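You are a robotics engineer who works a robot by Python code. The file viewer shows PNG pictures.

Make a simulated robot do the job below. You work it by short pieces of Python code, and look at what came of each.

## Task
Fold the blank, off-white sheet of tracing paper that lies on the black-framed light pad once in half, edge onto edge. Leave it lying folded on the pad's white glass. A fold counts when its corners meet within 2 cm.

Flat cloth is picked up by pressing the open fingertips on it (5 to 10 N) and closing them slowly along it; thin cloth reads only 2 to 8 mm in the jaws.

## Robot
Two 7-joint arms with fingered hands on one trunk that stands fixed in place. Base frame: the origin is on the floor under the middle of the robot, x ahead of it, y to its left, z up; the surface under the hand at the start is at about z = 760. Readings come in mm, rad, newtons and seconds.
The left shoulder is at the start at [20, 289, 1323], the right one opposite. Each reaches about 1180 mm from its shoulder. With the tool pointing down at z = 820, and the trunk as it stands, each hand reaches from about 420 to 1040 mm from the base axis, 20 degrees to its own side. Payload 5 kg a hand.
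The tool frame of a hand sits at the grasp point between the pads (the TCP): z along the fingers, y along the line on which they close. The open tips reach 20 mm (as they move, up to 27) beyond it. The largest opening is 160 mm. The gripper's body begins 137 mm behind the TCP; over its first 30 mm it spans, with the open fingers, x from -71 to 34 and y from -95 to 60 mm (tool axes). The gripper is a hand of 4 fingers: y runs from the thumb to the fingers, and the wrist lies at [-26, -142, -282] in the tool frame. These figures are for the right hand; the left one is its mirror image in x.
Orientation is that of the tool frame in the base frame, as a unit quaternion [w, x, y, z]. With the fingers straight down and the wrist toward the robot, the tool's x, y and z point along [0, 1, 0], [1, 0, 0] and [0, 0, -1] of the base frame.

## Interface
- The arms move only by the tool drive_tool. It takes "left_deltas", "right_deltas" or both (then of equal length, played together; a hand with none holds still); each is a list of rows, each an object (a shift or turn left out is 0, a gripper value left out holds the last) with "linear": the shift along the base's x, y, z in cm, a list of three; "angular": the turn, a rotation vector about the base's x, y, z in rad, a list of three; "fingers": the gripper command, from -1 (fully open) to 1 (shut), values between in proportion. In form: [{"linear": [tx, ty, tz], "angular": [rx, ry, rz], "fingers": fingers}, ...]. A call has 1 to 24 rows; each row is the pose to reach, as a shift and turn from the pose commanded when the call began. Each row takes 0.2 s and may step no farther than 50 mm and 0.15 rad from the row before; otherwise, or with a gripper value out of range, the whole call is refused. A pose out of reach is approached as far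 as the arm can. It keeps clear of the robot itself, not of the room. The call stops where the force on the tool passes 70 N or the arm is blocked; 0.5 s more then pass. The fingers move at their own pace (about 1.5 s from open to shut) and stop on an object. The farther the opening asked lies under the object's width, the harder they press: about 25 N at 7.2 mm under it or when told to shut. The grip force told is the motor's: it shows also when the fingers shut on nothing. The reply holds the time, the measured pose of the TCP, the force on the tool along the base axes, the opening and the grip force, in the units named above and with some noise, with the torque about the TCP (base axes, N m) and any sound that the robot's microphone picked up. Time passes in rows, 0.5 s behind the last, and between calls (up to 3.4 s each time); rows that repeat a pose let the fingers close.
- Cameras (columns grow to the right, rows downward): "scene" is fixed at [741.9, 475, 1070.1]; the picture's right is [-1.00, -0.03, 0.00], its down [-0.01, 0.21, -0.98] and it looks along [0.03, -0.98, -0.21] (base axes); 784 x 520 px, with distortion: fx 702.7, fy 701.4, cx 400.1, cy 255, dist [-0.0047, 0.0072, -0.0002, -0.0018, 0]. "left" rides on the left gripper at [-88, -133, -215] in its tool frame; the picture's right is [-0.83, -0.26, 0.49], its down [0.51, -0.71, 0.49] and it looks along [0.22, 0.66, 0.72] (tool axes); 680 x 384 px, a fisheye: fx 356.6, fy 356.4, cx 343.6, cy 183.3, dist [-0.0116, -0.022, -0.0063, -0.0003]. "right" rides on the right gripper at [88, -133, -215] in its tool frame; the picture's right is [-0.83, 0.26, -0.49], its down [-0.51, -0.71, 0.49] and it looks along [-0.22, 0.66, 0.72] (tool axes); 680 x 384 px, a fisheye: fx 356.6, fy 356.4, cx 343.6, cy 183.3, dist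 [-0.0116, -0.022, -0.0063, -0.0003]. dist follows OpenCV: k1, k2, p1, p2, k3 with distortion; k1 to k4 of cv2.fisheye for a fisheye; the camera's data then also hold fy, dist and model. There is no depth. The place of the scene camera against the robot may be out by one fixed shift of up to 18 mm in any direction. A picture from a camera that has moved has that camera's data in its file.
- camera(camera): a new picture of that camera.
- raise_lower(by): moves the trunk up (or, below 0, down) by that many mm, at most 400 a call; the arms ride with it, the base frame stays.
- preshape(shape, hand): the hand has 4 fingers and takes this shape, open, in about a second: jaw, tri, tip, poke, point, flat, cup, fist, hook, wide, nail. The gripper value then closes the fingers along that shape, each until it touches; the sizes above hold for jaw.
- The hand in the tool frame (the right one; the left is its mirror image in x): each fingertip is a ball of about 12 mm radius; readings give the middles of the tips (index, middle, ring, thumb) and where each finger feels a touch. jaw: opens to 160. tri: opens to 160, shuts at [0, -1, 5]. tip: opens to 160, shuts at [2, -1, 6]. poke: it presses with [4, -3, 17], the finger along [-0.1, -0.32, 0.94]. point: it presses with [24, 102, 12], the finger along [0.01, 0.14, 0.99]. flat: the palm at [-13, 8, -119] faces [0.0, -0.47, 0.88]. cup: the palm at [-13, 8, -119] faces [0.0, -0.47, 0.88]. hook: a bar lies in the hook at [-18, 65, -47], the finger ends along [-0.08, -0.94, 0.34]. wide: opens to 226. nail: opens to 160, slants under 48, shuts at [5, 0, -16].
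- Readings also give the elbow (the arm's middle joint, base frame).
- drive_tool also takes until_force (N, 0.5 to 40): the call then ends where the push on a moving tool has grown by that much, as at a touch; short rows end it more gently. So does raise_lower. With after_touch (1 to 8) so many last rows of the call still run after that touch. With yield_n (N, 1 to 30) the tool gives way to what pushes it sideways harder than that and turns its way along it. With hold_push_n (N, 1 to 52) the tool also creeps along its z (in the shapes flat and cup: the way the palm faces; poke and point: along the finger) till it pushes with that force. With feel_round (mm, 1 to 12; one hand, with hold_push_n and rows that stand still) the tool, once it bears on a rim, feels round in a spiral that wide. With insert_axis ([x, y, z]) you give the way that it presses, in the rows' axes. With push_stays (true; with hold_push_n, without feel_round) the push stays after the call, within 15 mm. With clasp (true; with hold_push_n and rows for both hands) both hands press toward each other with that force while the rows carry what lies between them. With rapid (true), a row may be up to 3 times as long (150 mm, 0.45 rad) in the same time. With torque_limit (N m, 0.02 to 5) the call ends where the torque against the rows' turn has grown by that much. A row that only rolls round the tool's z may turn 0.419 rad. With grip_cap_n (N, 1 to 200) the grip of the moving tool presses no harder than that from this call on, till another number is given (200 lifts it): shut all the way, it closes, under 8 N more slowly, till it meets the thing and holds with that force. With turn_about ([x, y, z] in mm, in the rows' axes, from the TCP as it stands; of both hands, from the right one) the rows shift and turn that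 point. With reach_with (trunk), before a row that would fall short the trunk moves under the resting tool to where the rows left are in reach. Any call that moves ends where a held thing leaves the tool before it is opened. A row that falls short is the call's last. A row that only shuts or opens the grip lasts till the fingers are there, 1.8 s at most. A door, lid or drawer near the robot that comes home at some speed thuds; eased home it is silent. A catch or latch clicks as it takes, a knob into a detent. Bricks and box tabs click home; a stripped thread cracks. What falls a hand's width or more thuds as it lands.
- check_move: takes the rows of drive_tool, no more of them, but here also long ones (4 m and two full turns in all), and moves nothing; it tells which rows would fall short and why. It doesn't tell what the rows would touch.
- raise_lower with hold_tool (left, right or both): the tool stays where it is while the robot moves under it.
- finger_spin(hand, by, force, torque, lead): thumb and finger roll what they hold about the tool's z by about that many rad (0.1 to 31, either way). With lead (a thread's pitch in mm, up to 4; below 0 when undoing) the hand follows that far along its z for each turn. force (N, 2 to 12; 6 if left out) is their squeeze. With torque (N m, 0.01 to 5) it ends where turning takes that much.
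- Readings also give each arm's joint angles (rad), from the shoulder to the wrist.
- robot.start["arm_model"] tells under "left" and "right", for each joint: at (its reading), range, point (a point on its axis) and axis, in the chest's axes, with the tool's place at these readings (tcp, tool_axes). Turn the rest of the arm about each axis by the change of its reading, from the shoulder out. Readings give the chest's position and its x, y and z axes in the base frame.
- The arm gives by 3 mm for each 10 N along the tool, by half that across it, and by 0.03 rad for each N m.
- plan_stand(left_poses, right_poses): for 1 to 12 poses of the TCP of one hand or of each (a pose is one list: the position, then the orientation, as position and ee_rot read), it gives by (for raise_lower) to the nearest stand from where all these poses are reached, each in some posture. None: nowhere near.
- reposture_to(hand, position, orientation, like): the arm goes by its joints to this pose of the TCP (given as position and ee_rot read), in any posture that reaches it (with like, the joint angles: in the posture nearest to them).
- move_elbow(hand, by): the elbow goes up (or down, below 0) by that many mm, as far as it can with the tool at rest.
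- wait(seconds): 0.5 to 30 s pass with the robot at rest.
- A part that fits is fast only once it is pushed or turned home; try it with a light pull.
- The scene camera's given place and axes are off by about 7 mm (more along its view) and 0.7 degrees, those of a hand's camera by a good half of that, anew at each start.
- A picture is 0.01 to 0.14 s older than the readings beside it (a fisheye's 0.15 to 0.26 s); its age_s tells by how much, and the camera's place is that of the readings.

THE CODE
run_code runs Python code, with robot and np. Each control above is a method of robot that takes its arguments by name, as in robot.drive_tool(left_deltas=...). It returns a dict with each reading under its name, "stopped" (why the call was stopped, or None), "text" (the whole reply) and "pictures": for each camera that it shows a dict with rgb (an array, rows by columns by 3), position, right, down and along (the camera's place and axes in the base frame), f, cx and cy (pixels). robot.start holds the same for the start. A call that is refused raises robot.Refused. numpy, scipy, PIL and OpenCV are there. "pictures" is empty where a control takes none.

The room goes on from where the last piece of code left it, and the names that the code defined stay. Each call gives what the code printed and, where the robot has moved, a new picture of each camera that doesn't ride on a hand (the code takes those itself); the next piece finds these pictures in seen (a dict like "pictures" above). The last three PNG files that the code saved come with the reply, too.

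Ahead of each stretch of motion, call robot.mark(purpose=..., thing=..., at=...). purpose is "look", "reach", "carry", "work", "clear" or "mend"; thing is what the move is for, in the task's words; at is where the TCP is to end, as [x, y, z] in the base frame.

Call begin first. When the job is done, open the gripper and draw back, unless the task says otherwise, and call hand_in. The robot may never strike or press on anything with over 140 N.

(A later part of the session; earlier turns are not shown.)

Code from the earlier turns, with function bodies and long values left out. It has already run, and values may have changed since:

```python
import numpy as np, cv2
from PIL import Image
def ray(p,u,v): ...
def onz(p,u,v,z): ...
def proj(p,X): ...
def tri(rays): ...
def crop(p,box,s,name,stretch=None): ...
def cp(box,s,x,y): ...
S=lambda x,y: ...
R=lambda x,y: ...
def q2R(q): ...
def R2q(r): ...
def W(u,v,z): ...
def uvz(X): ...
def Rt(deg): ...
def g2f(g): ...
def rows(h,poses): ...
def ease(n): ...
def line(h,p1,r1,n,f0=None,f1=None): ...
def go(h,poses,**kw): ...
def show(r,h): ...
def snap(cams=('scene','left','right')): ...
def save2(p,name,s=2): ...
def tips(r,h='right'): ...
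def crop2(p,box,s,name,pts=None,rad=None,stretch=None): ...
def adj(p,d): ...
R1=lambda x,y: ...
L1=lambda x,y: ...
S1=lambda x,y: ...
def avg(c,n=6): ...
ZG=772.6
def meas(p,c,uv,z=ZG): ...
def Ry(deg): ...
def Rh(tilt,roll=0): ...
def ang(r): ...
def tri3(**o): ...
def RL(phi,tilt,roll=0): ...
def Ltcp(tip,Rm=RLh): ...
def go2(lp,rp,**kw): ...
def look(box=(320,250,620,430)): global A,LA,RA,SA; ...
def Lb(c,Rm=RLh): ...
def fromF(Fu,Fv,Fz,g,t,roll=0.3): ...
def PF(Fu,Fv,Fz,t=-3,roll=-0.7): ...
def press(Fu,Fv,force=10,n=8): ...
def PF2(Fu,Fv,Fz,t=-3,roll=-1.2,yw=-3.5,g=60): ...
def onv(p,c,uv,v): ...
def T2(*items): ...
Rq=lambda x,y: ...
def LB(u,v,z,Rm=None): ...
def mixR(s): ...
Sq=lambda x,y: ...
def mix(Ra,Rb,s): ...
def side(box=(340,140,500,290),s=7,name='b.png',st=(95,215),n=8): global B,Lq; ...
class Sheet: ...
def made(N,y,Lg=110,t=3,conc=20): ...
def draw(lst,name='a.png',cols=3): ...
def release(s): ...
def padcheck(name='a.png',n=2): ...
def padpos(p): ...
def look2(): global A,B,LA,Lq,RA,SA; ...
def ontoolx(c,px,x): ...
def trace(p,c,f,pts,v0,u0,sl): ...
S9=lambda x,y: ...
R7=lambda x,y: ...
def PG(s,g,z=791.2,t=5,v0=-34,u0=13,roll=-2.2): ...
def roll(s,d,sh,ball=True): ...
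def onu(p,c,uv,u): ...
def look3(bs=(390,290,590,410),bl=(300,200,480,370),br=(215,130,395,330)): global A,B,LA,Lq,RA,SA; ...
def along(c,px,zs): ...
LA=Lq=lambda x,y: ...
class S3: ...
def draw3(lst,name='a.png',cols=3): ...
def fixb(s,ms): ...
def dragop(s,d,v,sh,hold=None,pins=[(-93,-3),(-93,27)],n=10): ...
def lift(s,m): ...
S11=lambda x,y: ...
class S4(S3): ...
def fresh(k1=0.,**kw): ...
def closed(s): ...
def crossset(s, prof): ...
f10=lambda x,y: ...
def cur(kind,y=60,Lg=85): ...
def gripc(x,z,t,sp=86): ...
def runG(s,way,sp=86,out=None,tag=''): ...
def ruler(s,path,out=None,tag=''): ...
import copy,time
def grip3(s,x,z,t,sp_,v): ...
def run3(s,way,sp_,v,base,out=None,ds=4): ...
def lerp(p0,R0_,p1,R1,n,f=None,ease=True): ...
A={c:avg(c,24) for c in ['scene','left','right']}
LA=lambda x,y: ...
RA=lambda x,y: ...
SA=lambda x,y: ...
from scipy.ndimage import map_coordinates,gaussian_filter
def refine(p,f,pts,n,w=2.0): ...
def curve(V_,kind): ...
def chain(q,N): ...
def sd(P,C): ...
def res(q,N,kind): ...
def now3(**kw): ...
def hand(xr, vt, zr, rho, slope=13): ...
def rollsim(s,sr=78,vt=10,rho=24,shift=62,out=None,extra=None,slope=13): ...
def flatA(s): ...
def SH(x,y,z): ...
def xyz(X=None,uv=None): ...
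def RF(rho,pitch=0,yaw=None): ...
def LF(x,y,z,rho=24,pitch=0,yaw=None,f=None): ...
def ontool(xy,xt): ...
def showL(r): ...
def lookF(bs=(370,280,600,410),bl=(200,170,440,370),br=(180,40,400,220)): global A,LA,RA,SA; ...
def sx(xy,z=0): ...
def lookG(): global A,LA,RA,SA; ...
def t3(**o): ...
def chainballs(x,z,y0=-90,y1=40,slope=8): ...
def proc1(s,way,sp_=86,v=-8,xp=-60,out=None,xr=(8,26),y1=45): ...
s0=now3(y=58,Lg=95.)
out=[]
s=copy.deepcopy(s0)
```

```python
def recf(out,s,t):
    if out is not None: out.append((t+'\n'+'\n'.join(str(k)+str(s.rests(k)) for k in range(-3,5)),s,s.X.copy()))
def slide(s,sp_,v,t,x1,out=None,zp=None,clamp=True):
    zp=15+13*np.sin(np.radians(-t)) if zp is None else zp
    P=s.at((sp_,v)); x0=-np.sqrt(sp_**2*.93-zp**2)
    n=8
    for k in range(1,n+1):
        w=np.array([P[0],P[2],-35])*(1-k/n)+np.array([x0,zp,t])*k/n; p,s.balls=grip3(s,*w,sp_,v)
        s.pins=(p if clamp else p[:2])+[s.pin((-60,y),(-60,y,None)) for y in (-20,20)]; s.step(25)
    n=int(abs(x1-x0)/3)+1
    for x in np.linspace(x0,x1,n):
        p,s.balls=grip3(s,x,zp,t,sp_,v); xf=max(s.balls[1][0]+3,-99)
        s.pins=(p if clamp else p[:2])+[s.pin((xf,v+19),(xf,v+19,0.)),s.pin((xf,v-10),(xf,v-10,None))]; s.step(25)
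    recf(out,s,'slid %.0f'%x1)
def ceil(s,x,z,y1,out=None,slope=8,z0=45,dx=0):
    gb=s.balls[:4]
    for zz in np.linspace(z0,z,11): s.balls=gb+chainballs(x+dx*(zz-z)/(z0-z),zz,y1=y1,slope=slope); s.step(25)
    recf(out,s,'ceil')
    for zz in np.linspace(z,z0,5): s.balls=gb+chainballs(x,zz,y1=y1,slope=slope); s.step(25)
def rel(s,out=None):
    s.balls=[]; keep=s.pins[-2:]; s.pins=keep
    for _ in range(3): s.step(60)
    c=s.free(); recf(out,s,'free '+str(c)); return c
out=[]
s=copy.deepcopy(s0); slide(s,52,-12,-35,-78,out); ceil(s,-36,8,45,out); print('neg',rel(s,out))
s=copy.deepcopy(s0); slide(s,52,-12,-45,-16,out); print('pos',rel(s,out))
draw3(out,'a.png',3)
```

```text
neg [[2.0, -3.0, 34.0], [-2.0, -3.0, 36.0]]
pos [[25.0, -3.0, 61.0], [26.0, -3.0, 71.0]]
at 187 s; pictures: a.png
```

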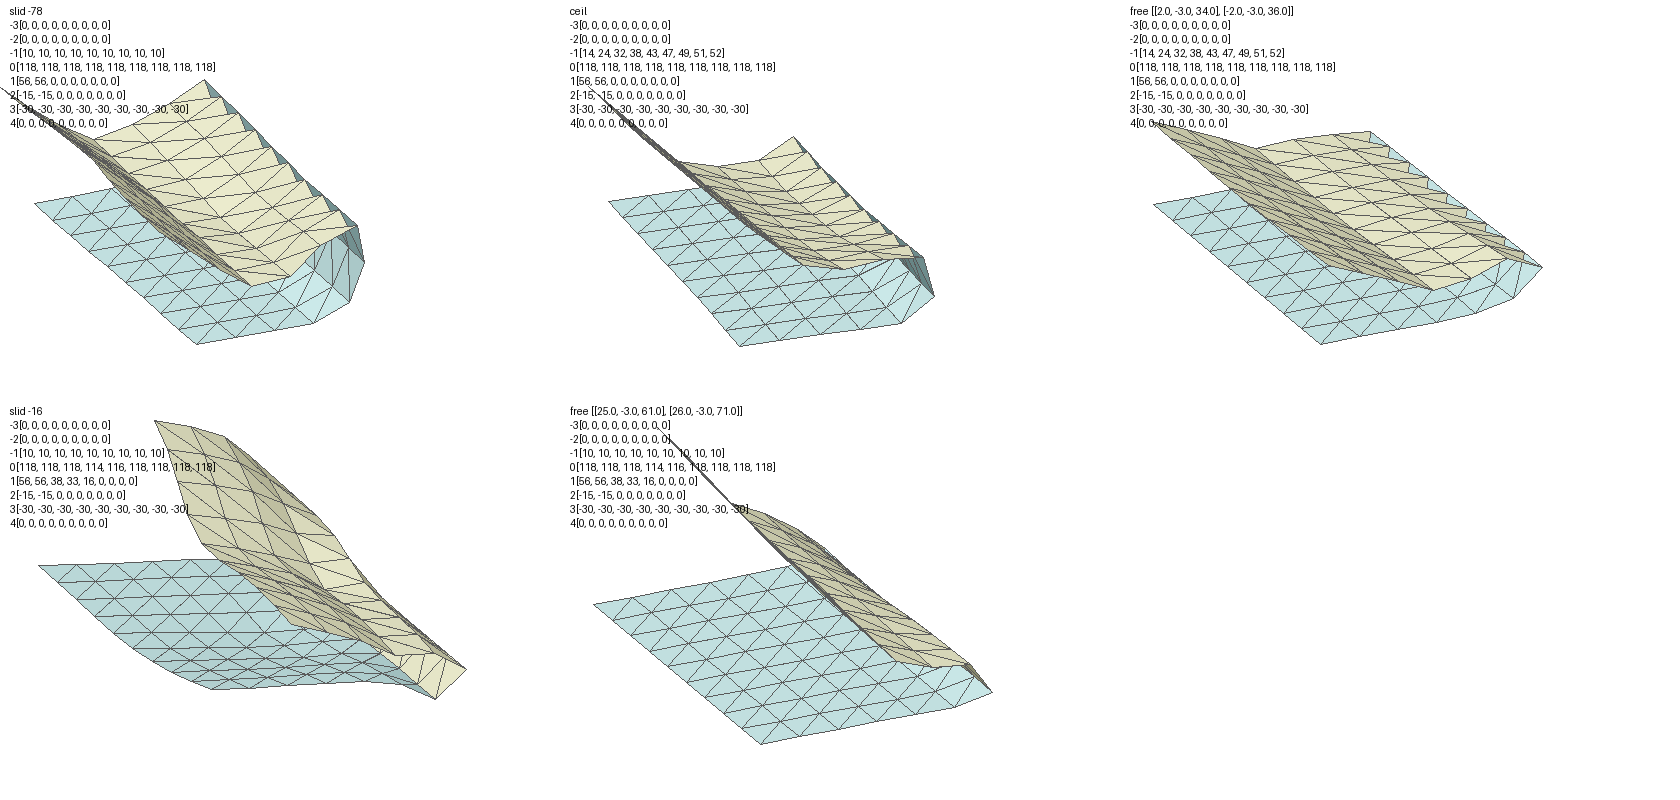

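```python
t0=time.time()
for x1 in (-76,-82,-88):
    s1_=copy.deepcopy(s0); slide(s1_,52,-12,-35,x1,None)
    for xc in (-44,-34,-24):
        s=copy.deepcopy(s1_); ceil(s,xc,2,45); r1=(s.rests(-2)[::2],s.rests(-1)[::2],s.rests(0)[::2],s.rests(1)[::2],s.rests(2)[::2]); s2=copy.deepcopy(s); c1=rel(s)
        ceil(s2,xc,2,-35,z0=25); print(x1,xc,r1,c1,'| 2nd press',s2.rests(-1)[::2],s2.rests(0)[::2],rel(s2))
print(time.time()-t0)
```

```text
-76 -44 ([0, 0, 0, 0, 0], [29, 43, 55, 65, 70], [118, 118, 118, 118, 118], [39, 0, 0, 0, 0], [-15, 0, 0, 0, 0]) [[-4.0, -2.0, 16.0], [-9.0, -2.0, 15.0]] | 2nd press [85, 71, 55, 65, 70] [118, 118, 118, 118, 118] [[-9.0, 1.0, 9.0], [-8.0, 1.0, 9.0]]
-76 -34 ([0, 0, 0, 0, 0], [39, 56, 65, 66, 64], [118, 118, 118, 118, 118], [56, 0, 0, 0, 0], [-15, 0, 0, 0, 0]) [[-4.0, -3.0, 6.0], [-9.0, -3.0, 8.0]] | 2nd press [100, 91, 65, 66, 64] [79, 87, 118, 118, 118] [[-15.0, 5.0, 7.0], [-8.0, 5.0, 7.0]]
-76 -24 ([0, 0, 0, 0, 0], [10, 39, 78, 94, 89], [118, 118, 118, 114, 118], [56, 0, 0, 0, 0], [-15, 0, 0, 0, 0]) [[-3.0, -6.0, 10.0], [-14.0, -6.0, 6.0]] | 2nd press [77, 91, 78, 94, 89] [103, 106, 118, 114, 118] [[-10.0, -2.0, 8.0], [-13.0, -2.0, 9.0]]
-82 -44 ([0, 0, 0, 0, 0], [49, 61, 69, 74, 76], [114, 118, 118, 118, 118], [55, 0, 0, 0, 0], [-15, 0, 0, 0, 0]) [[-5.0, -3.0, 7.0], [-11.0, -3.0, 7.0]] | 2nd press [100, 95, 69, 74, 76] [77, 88, 118, 118, 118] [[-15.0, 4.0, 7.0], [-9.0, 4.0, 7.0]]
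-82 -34 ([0, 0, 0, 0, 0], [35, 63, 79, 82, 80], [110, 108, 112, 118, 118], [56, 0, 0, 0, 0], [-15, 0, 0, 0, 0]) [[-6.0, -3.0, 7.0], [-12.0, -3.0, 6.0]] | 2nd press [104, 99, 79, 82, 80] [64, 71, 112, 118, 118] [[-17.0, 4.0, 6.0], [-10.0, 4.0, 7.0]]
-82 -24 ([0, 0, 0, 0, 0], [10, 10, 10, 10, 10], [118, 118, 118, 118, 118], [56, 0, 0, 0, 0], [-15, 0, 0, 0, 0]) [[35.0, -2.0, 74.0], [37.0, -2.0, 79.0]] | 2nd press [10, 10, 10, 10, 10] [118, 118, 118, 118, 118] [[35.0, -2.0, 74.0], [37.0, -2.0, 79.0]]
-88 -44 ([11, 9, 6, 2, 0], [51, 68, 77, 79, 75], [85, 89, 95, 112, 118], [56, 0, 0, 0, 0], [-15, 0, 0, 0, 0]) [[-13.0, 1.0, 10.0], [-12.0, 1.0, 5.0]] | 2nd press [102, 98, 77, 79, 75] [62, 74, 95, 112, 118] [[-19.0, 5.0, 4.0], [-11.0, 5.0, 5.0]]
-88 -34 ([0, 0, 0, 0, 0], [10, 10, 10, 10, 10], [118, 118, 118, 118, 118], [56, 0, 0, 0, 0], [-15, -4, 0, 0, 0]) [[35.0, -2.0, 74.0], [37.0, -2.0, 80.0]] | 2nd press [10, 10, 10, 10, 10] [118, 118, 118, 118, 118] [[35.0, -2.0, 74.0], [37.0, -2.0, 80.0]]
-88 -24 ([0, 0, 0, 0, 0], [10, 10, 10, 10, 10], [118, 118, 118, 118, 118], [56, 0, 0, 0, 0], [-15, 0, 0, 0, 0]) [[35.0, -2.0, 74.0], [37.0, -2.0, 79.0]] | 2nd press [10, 10, 10, 10, 10] [118, 118, 118, 118, 118] [[35.0, -2.0, 74.0], [37.0, -2.0, 79.0]]
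19.187194108963013
at 187 s; pictures: none, as the robot has not moved
```

```python
way=[(-60,10,12),(-59,10,19),(-54,8,30),(-44,2,44),(-29,-9,57),(-11,-24,64),(6,-38,64),(18,-48,60),(22,-50,58)]
ps_=[LF(*w,25,2) for w in way]
robot.mark(purpose="clear",thing="flap of the tracing paper",at=[float(x) for x in ps_[-1][0]])
r=go('left',ps_); showL(r)
A={c:avg(c,10) for c in ['scene','left','right']}
bs=(390,270,590,410); crop2(A['scene'],bs,8,'a.png',stretch=(60,240)); SA=lambda x,y:cp(bs,8,x,y)
br=(200,55,380,195); crop2(A['right'],br,8,'c.png',stretch=(60,240)); RA=lambda x,y:cp(br,8,x,y)
Image.fromarray(A['left']['rgb']).resize((1360,768),Image.BICUBIC).save('b.png')
```

```text
t 189.6 stopped None uvz [ 197.5 -151.1  761.4] F [0.5, 0.4, -0.2] T [0.01, 0.03, 0.05] gap 0.2 grip 0.0
 tips tool [[-20.0, 148.3, -33.3], [18.7, 168.3, -30.8], [57.8, 155.0, -37.5], [-65.9, 90.6, -75.4]]
 tips uvz [[157.6, -37.6, 856.4], [117.4, -24.3, 845.9], [84.6, -44.3, 829.3], [203.9, -101.8, 887.0]]
 L tips xyz (index,middle,ring,thumb) [[94.0, -56.5, 83.8], [55.9, -38.1, 73.3], [20.8, -53.7, 56.7], [131.7, -126.1, 114.4]] F [0.5, 0.4, -0.2]
at 190 s; pictures: scene, a.png, c.png, b.png
```

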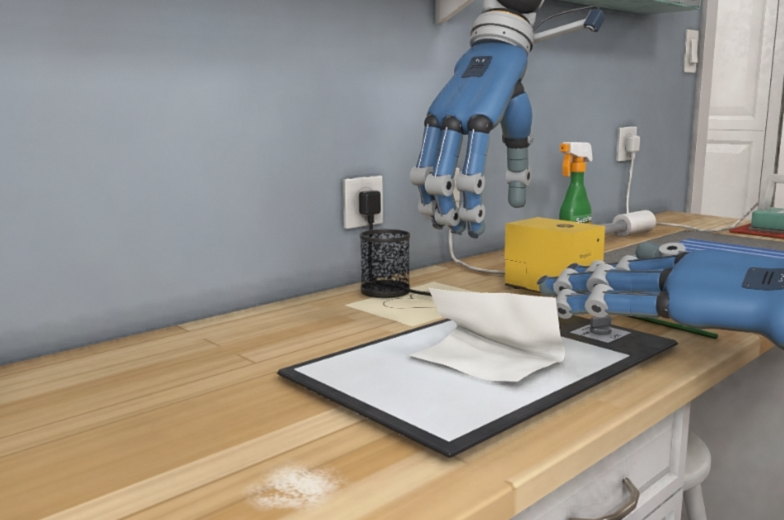

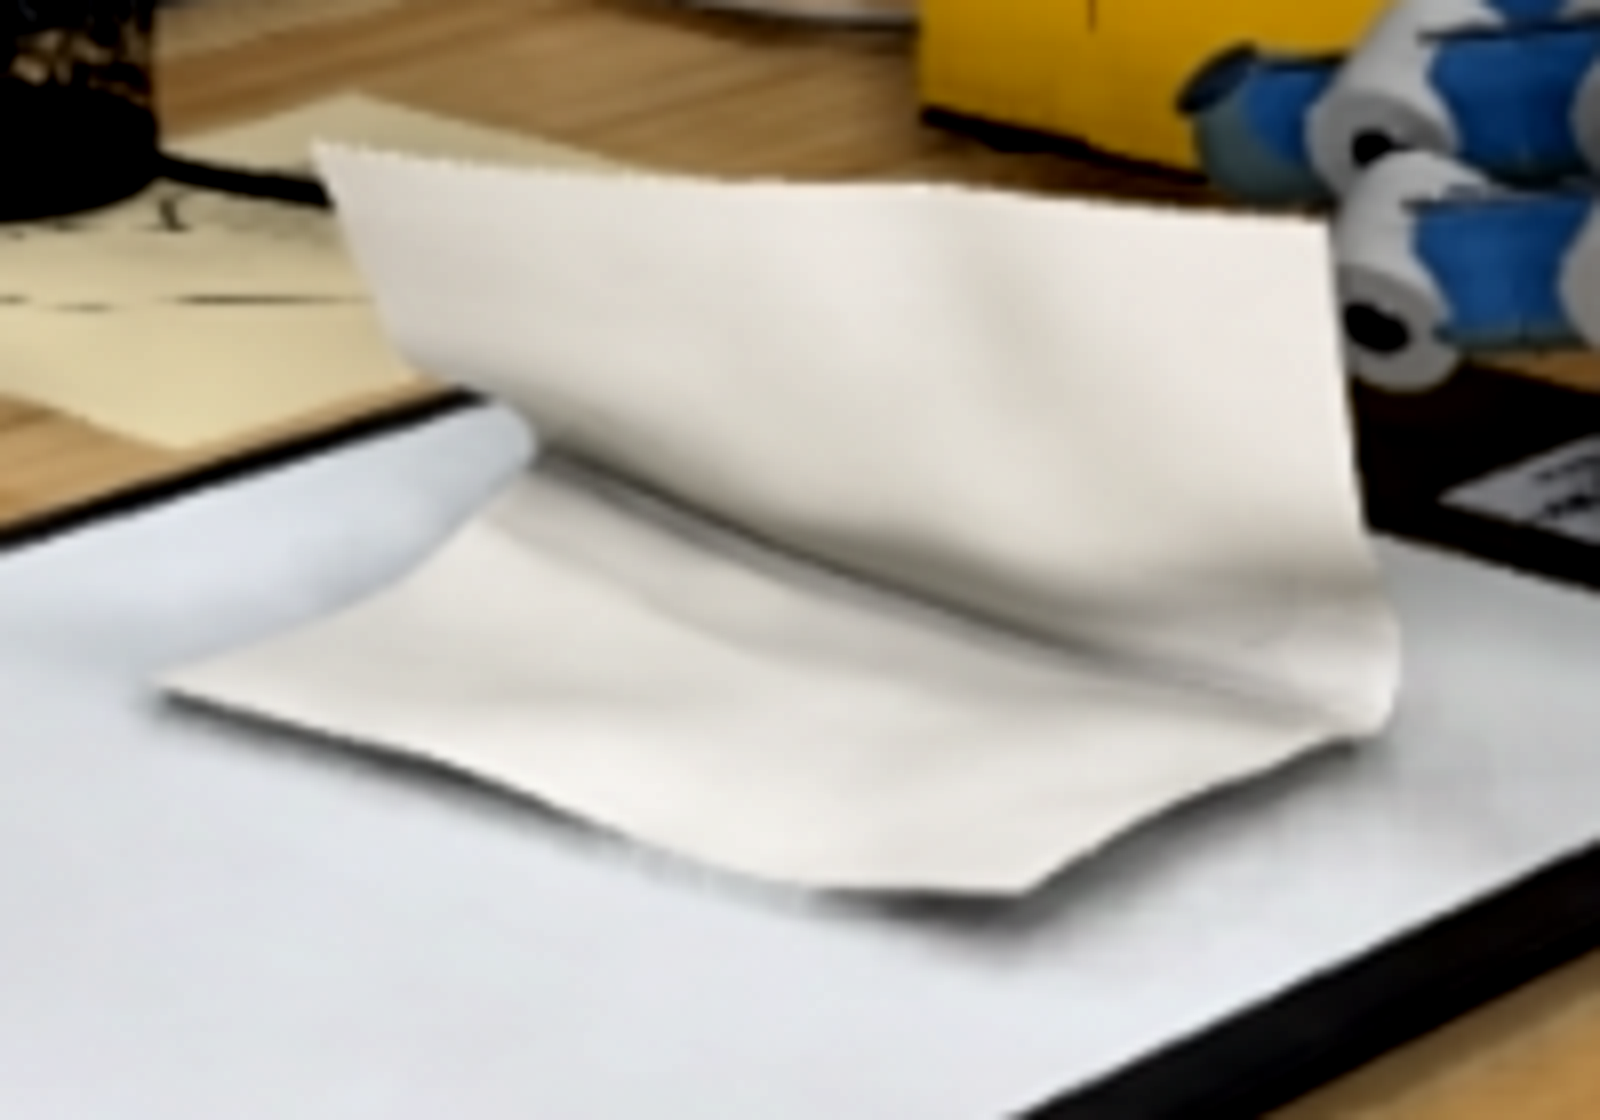

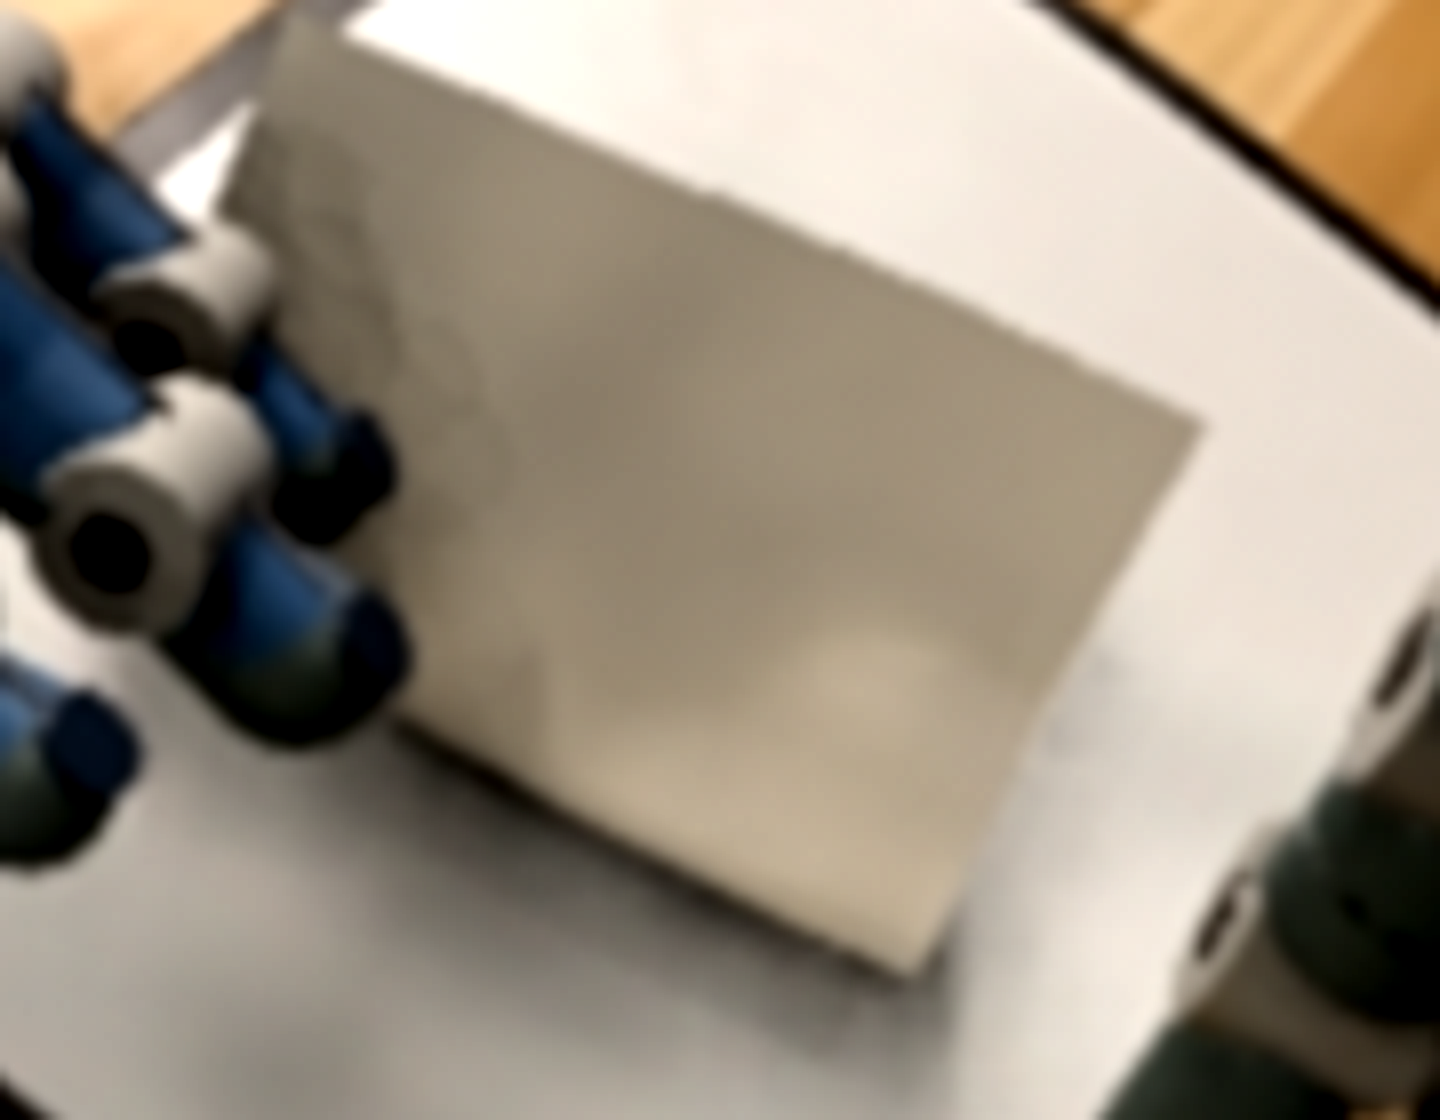

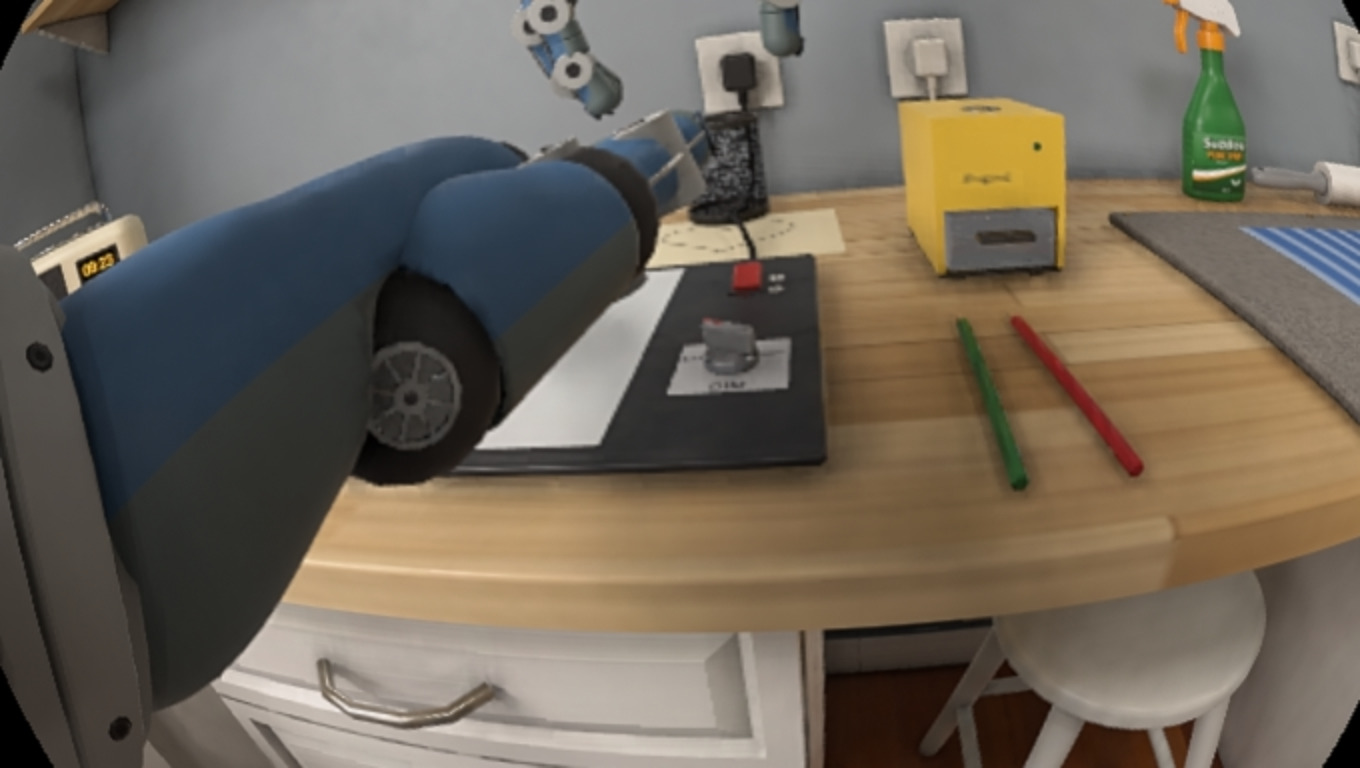

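```python
print('flap far',t3(scene=(313,145),right=(1207,428)),'flap near',t3(scene=(1328,222),right=(297,12)),'far apex',t3(scene=(537,450),right=(912,978)))
for z in (0,4,8,12): print(z,'bot far',sx((152,686),z),'bot near',sx((1025,893),z),'near apex',sx((1385,733),z),'mid',sx((720,868),z))
S24=avg('scene',30); R24=avg('right',30)
crop2(S24,(400,280,575,395),10,'a.png',stretch=(150,235))
g=gaussian_filter(R24['rgb'].astype(float).mean(2),.5); im=np.clip((g[55:195,200:380]-125)/(205-125)*255,0,255).astype(np.uint8); Image.fromarray(im).resize((1440,1120),Image.BICUBIC).save('b.png')
hist={'t190':(S24,R24)}
```

```text
flap far (array([-59.1,  58.7,  80.5]), [0.0, 0.0]) flap near (array([-30.7, -86.1,  87.6]), [1.7, 1.7]) far apex (array([ 9.4, 65.2, 15. ]), [0.2, 0.2])
0 bot far [-79.2  72.8   0. ] bot near [-69.5 -67.2   0. ] near apex [ 13.9 -78.7   0. ] mid [-87.  -30.4   0. ]
4 bot far [-87.6  66.2   4. ] bot near [-78.1 -71.8   4. ] near apex [  4.1 -83.2   4. ] mid [-95.4 -35.6   4. ]
8 bot far [-96.   59.7   8. ] bot near [-86.7 -76.5   8. ] near apex [ -5.5 -87.7   8. ] mid [-103.7  -40.8    8. ]
12 bot far [-104.4   53.1   12. ] bot near [-95.3 -81.2  12. ] near apex [-15.2 -92.2  12. ] mid [-112.1  -46.    12. ]
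at 190 s; pictures: a.png, b.png
```

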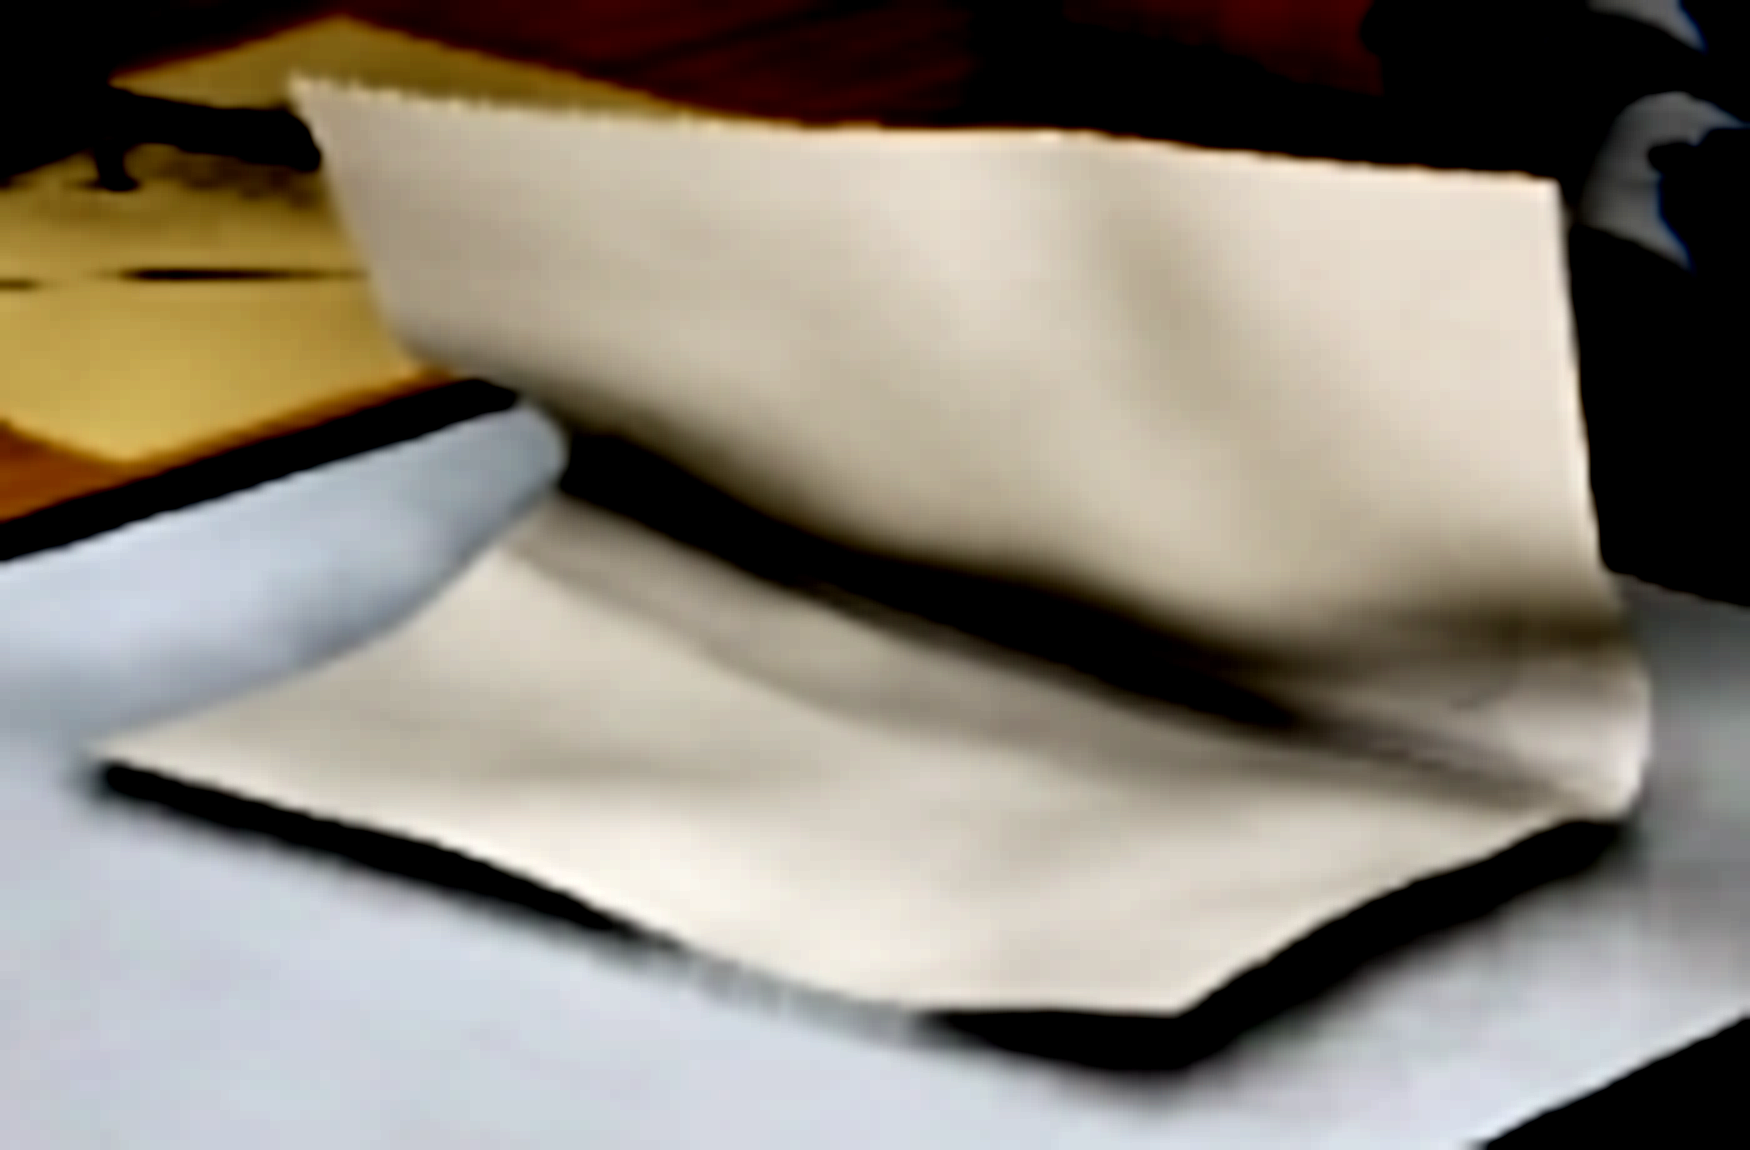

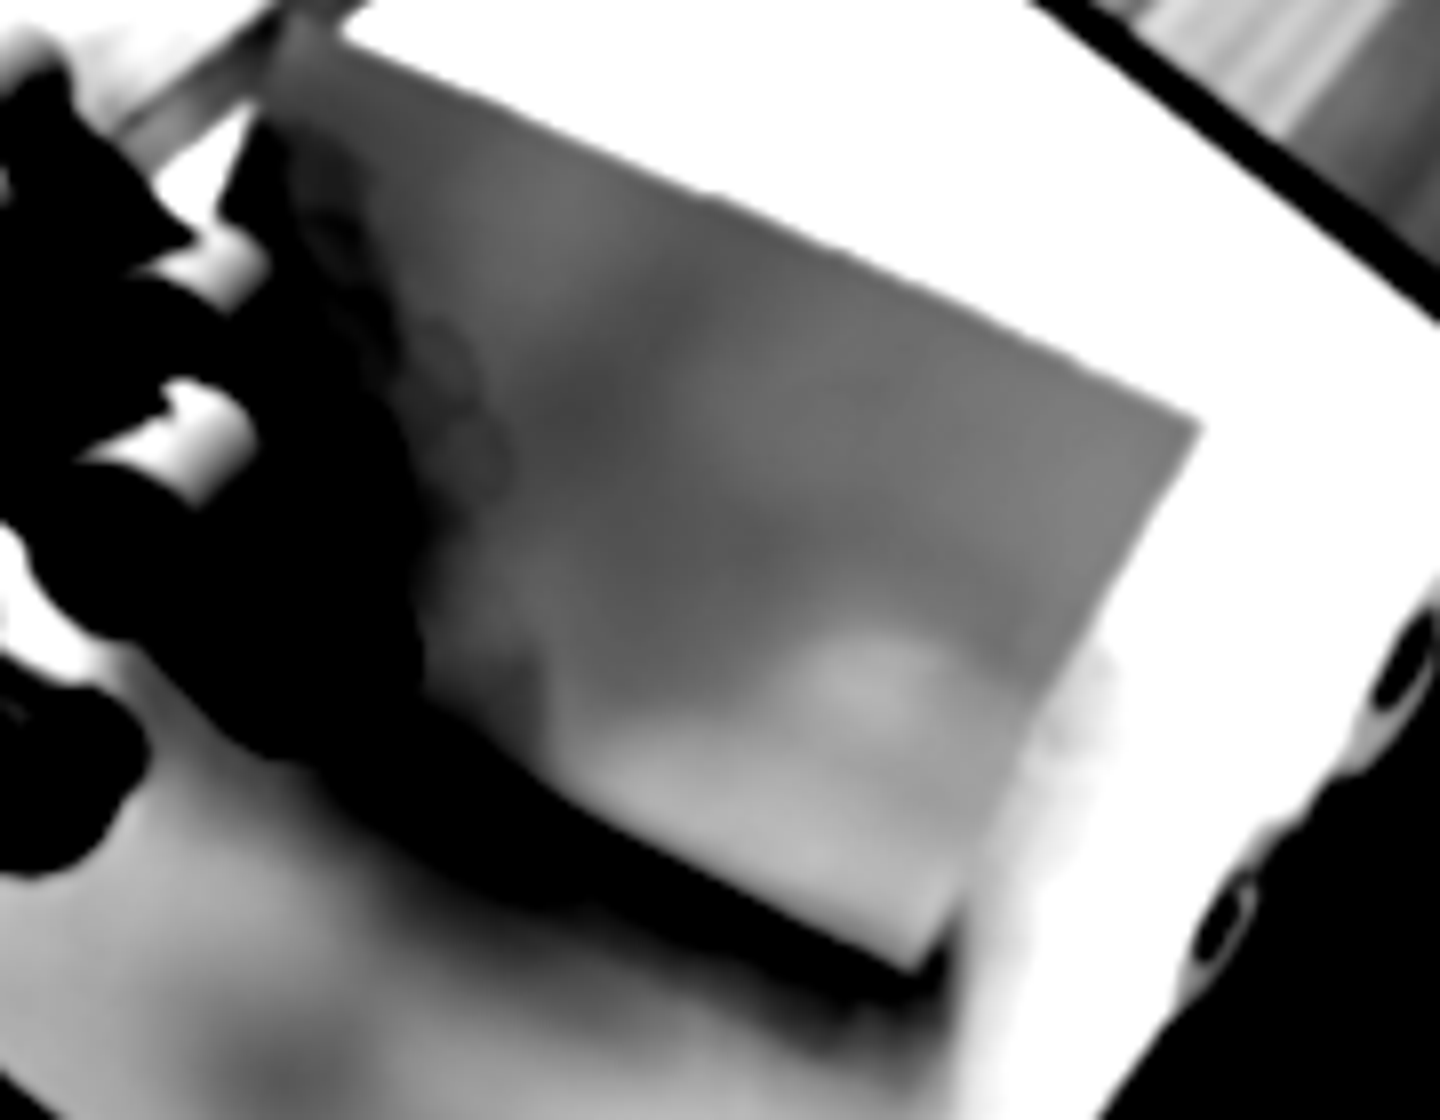

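```python
class S5(S3):
    def bend(s,X,jac):
        if not hasattr(s,'raw'): s.raw=s.th.copy()
        keep=s.th; s.th=s.raw; th,G=S3.bend(s,X,jac); s.th=keep; s.last=th
        return 2*np.sin(th/2),(None if G is None else G*np.cos(th/2)[:,None,None])
    def step(s,it=40,tol=3e-6):
        S3.step(s,it,tol); s.bend(s.X,False); s.raw=s.last.copy()
    def rests(s,k): return np.degrees(2*np.arcsin(np.clip(s.rest[s.line==k][np.argsort(s.hv_[s.line==k])]/2,-1,1))).round(0).astype(int).tolist()
cc=lambda d:2*np.sin(np.radians(d)/2)
def now5(y=17,near=True,**kw):
    s=S5(y=y,**kw); s.rest[s.line==0]=cc(176)-s.y[s.line==0]
    s.rest[s.line==round(50/s.h)]=cc(-30); s.rest[s.line==-1]=cc(10)
    if near:
        nz=s.hv_<-45; s.rest[(s.line==1)&nz]=cc(56); s.rest[(s.line==2)&nz]=cc(-15)
    s.free(); s.X[:,:2]-=s.at((0,0))[:2]; return s
for y in (12,17,24):
    for Lg in (95.,120.,150.):
        s=now5(y,Lg=Lg); print(y,Lg,s.corners(),s.rests(0)[4],np.degrees(s.raw[s.line==0]).round()[4])
def hoverpress(s,xr,vt=10,zr=1.5,rho=25,out=None):
    for z,x in zip(np.linspace(60,zr,16),np.linspace(-30,xr,16)):
        s.pins=[s.pin((-60,y),(-60,y,None)) for y in (-20,20)]; s.balls=hand(x,vt,z,rho,10); s.step(30)
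    recf(out,s,'held')
    for z,x in zip(np.linspace(zr,60,10),np.linspace(xr,-20,10)): s.balls=hand(x,vt,z,rho,10); s.step(30)
    c=s.free(); recf(out,s,'free '+str(c)); return c
out=[]
for y,Lg in ((17,120.),(24,95.)):
    s=now5(y,Lg=Lg); recf(out,s,'start'); print(hoverpress(s,-70,out=out))
draw3(out,'a.png',3)
```

```text
12 95.0 [[5.0, -0.0, 22.0], [4.0, -0.0, 22.0]] 127 169.0
12 120.0 [[5.0, -0.0, 23.0], [5.0, -0.0, 23.0]] 127 169.0
12 150.0 [[33.0, -0.0, 72.0], [32.0, -1.0, 73.0]] 127 135.0
17 95.0 [[4.0, -0.0, 21.0], [4.0, -0.0, 21.0]] 117 167.0
17 120.0 [[39.0, -1.0, 77.0], [39.0, -1.0, 79.0]] 117 128.0
17 150.0 [[49.0, -1.0, 84.0], [49.0, -1.0, 86.0]] 117 123.0
24 95.0 [[46.0, -1.0, 83.0], [47.0, -1.0, 86.0]] 104 119.0
24 120.0 [[64.0, -1.0, 91.0], [65.0, -2.0, 94.0]] 104 111.0
24 150.0 [[69.0, -2.0, 93.0], [69.0, -2.0, 96.0]] 104 109.0
[[5.0, -0.0, 22.0], [4.0, -0.0, 22.0]]
[[4.0, -0.0, 20.0], [3.0, -0.0, 19.0]]
at 190 s; pictures: a.png
```

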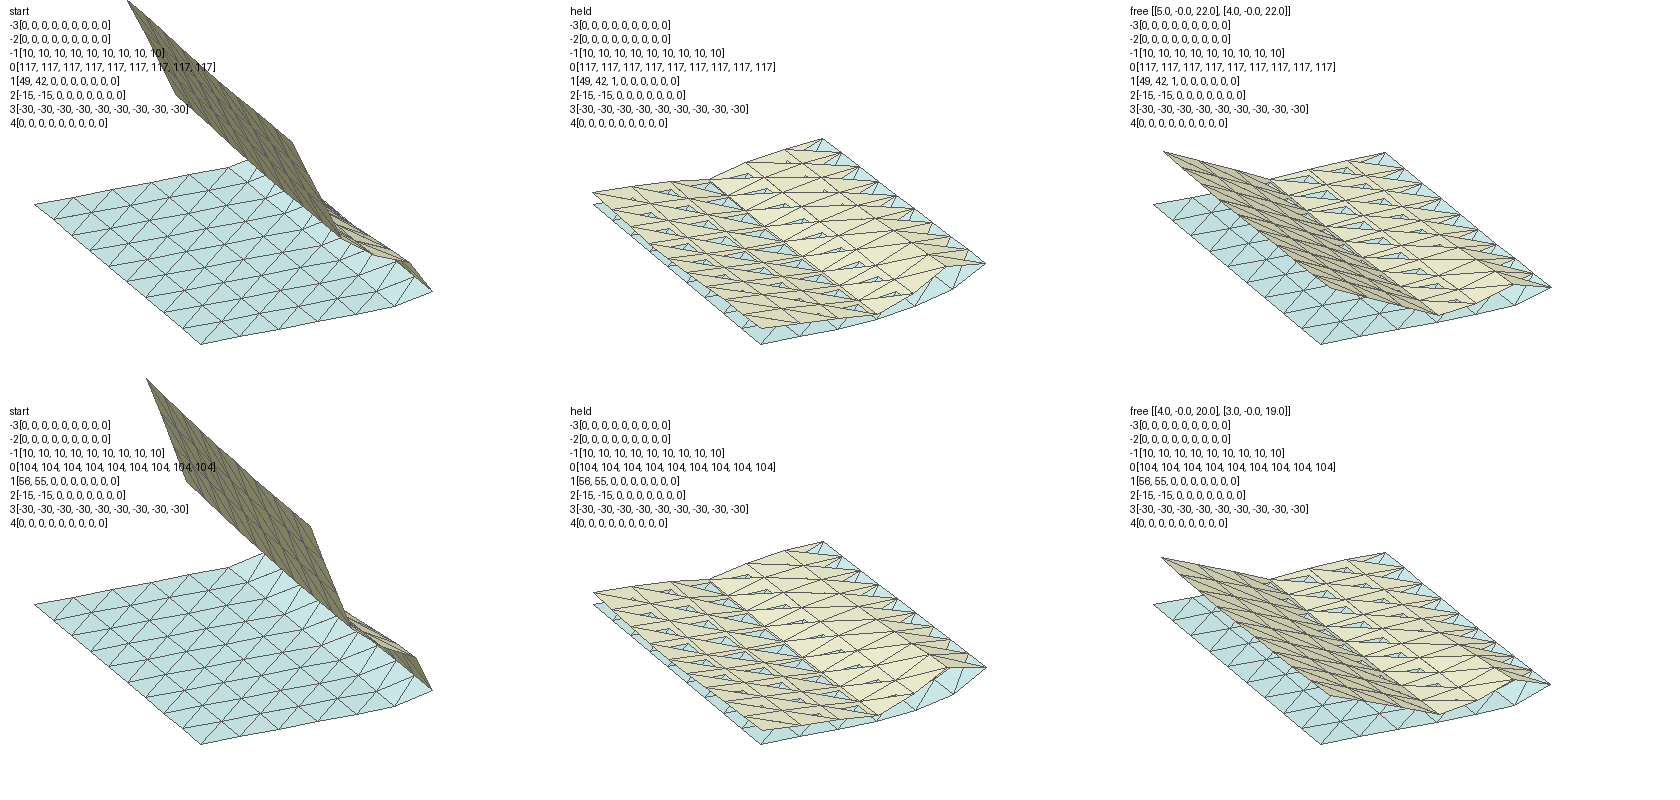

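```python
class S6(S3):
    def step(s,it=40,tol=3e-6):
        S3.step(s,it,tol); s.rest=np.clip(s.rest,-s.cap,s.cap)
def now6(y=17,cap=118,**kw):
    s=S6(y=y,**kw); s.cap=np.radians(cap); s.rest[s.line==0]=s.cap; s.rest[s.line==round(50/s.h)]=np.radians(-25); s.rest[s.line==-1]=np.radians(8)
    s.free(); s.X[:,:2]-=s.at((0,0))[:2]; return s
def ringchain(x,yt,rho=40,z0=.5):
    o=[]
    for l in np.arange(0,105,8.):
        up=np.interp(l,[0,25,60,120],[0,6,12,16]); lat=.065*l
        o.append((x+lat*np.cos(np.radians(rho))-up*np.sin(np.radians(rho))+.06*l,yt-l,z0+12+lat*np.sin(np.radians(rho))+up*np.cos(np.radians(rho))))
    return o
def mand(s,xm,yt,yr,xe=-76,out=None):
    base=[s.pin((xm,yt),(xm,yt,0.)),s.pin((-70,0),(None,0,None))]
    for k in np.linspace(0,1,6): mb=ringchain(xm-20*(1-k),yt); s.pins=base; s.balls=mb; s.step(25)
    for x,z in zip(np.interp(np.linspace(0,1,16),[0,.4,.75,1],[-10,-50,xe+4,xe]),np.interp(np.linspace(0,1,16),[0,.4,.75,1],[80,55,26,2.5])):
        s.balls=mb+[(x,yr+d,z+12+e) for d,e in ((-29,1.5),(0,0),(29,2.5))]; s.step(30)
    recf(out,s,'held')
    for z in np.linspace(2.5,70,8): s.balls=mb+[(xe,yr+d,z+12) for d in (-29,0,29)]; s.step(30)
    c=s.free(); recf(out,s,'free '+str(c)); return c
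out=[]
for nm,s00 in (('Y58',now3(y=58,Lg=95.)),('sin17',now5(17,Lg=140.)),('cap17',now6(17,Lg=120.)),('cap30',now6(30,Lg=110.))):
    for xm in (-19,-30):
        s=copy.deepcopy(s00); c0=s.corners(); c=mand(s,xm,20,15,out=out if xm==-19 else None); print(nm,xm,c0,'->',c,'B',s.rests(1)[::2],'C',s.rests(2)[::2],'D',s.rests(3)[::2])
draw3(out,'a.png',4)
```

```text
Y58 -19 [[35.0, -2.0, 74.0], [37.0, -2.0, 79.0]] -> [[35.0, -1.0, 74.0], [37.0, -2.0, 79.0]] B [56, 0, 0, 0, 0] C [-15, 0, 0, 0, 0] D [-30, -30, -30, -30, -30]
Y58 -30 [[35.0, -2.0, 74.0], [37.0, -2.0, 79.0]] -> [[35.0, -2.0, 74.0], [37.0, -2.0, 79.0]] B [56, 0, 0, 0, 0] C [-15, 0, 0, 0, 0] D [-30, -30, -30, -30, -30]
sin17 -19 [[47.0, -1.0, 83.0], [47.0, -1.0, 85.0]] -> [[48.0, 0.0, 84.0], [48.0, 0.0, 86.0]] B [42, 0, 0, 0, 0] C [-15, 0, 0, 0, 0] D [-30, -30, -30, -30, -30]
sin17 -30 [[47.0, -1.0, 83.0], [47.0, -1.0, 85.0]] -> [[14.0, -1.0, 46.0], [13.0, -1.0, 49.0]] B [47, 12, 2, 0, 0] C [32, 36, 39, 36, 26] D [-30, -30, -30, -30, -30]
cap17 -19 [[54.0, 0.0, 89.0], [55.0, 0.0, 89.0]] -> [[12.0, 3.0, 38.0], [12.0, 1.0, 26.0]] B [0, 4, 4, 0, 0] C [39, 69, 71, 66, 55] D [-25, -25, -25, -25, -25]
cap17 -30 [[54.0, 0.0, 89.0], [55.0, 0.0, 89.0]] -> [[20.0, -0.0, 56.0], [20.0, -0.0, 59.0]] B [0, 0, 0, 0, 0] C [49, 44, 43, 37, 25] D [-25, -25, -25, -25, -25]
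cap30 -19 [[52.0, 0.0, 88.0], [54.0, 0.0, 88.0]] -> [[17.0, 0.0, 53.0], [18.0, 0.0, 56.0]] B [0, 0, 0, 0, 0] C [42, 43, 42, 38, 26] D [-25, -25, -25, -25, -25]
cap30 -30 [[52.0, 0.0, 88.0], [54.0, 0.0, 88.0]] -> [[36.0, -0.0, 78.0], [38.0, -0.0, 80.0]] B [0, 0, 0, 0, 0] C [25, 22, 17, 10, 0] D [-25, -25, -25, -25, -25]
at 190 s; pictures: none, as the robot has not moved
```

```python
draw3(out[:8:2],'b.png',2)
def iron(s,xs,z=1.5,out=None):
    base=[s.pin((-60,y),(-60,y,None)) for y in (-20,20)]
    for zz in np.linspace(50,z,10): s.pins=base; s.balls=sum([chainballs(x,zz,y1=40,slope=8) for x in xs],[]); s.step(25)
    for zz in np.linspace(z,50,6): s.balls=sum([chainballs(x,zz,y1=40,slope=8) for x in xs],[]); s.step(25)
    c=s.free(); recf(out,s,'ironed '+str(c)); return c
out2=[]
for nm,s00 in (('sin17',now5(17,Lg=140.)),('cap17',now6(17,Lg=120.)),('cap30',now6(30,Lg=110.))):
    s=copy.deepcopy(s00); slide(s,52,-12,-38,-79,out2); ceil(s,-40,2,45,out2); c=rel(s,out2); print(nm,c,[s.rests(k)[::2] for k in range(-3,5)]); print('   ironed',iron(s,(-58,),out=out2))
draw3(out2,'c.png',4)
```

```text
sin17 [[-27.0, -1.0, 12.0], [-30.0, -1.0, 12.0]] [[0, 0, 0, 0, 0], [57, 47, 33, 23, 23], [84, 96, 107, 115, 115], [82, 75, 63, 49, 46], [8, -1, -11, -17, -21], [-15, -15, -7, 0, 0], [-30, -30, -30, -30, -30], [0, 0, 0, 0, 0]]
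   ironed [[-27.0, -1.0, 12.0], [-30.0, -1.0, 12.0]]
cap17 [[-27.0, 0.0, 9.0], [-27.0, 0.0, 9.0]] [[0, 0, 0, 0, 0], [50, 48, 35, 24, 21], [89, 105, 118, 118, 118], [82, 79, 75, 76, 77], [1, -6, -15, -23, -27], [-3, -9, -6, 0, 0], [-25, -25, -25, -25, -25], [0, 0, 0, 0, 0]]
   ironed [[-27.0, 0.0, 9.0], [-27.0, 0.0, 9.0]]
cap30 [[-18.0, -2.0, 3.0], [-21.0, -2.0, 3.0]] [[0, 0, 0, 0, 0], [36, 35, 35, 32, 29], [70, 86, 98, 104, 104], [104, 104, 107, 112, 114], [0, 0, -2, -11, -9], [0, 0, 0, 0, 0], [-25, -25, -25, -25, -25], [0, 0, 0, 0, 0]]
   ironed [[-18.0, -2.0, 3.0], [-21.0, -2.0, 3.0]]
at 190 s; pictures: b.png
```

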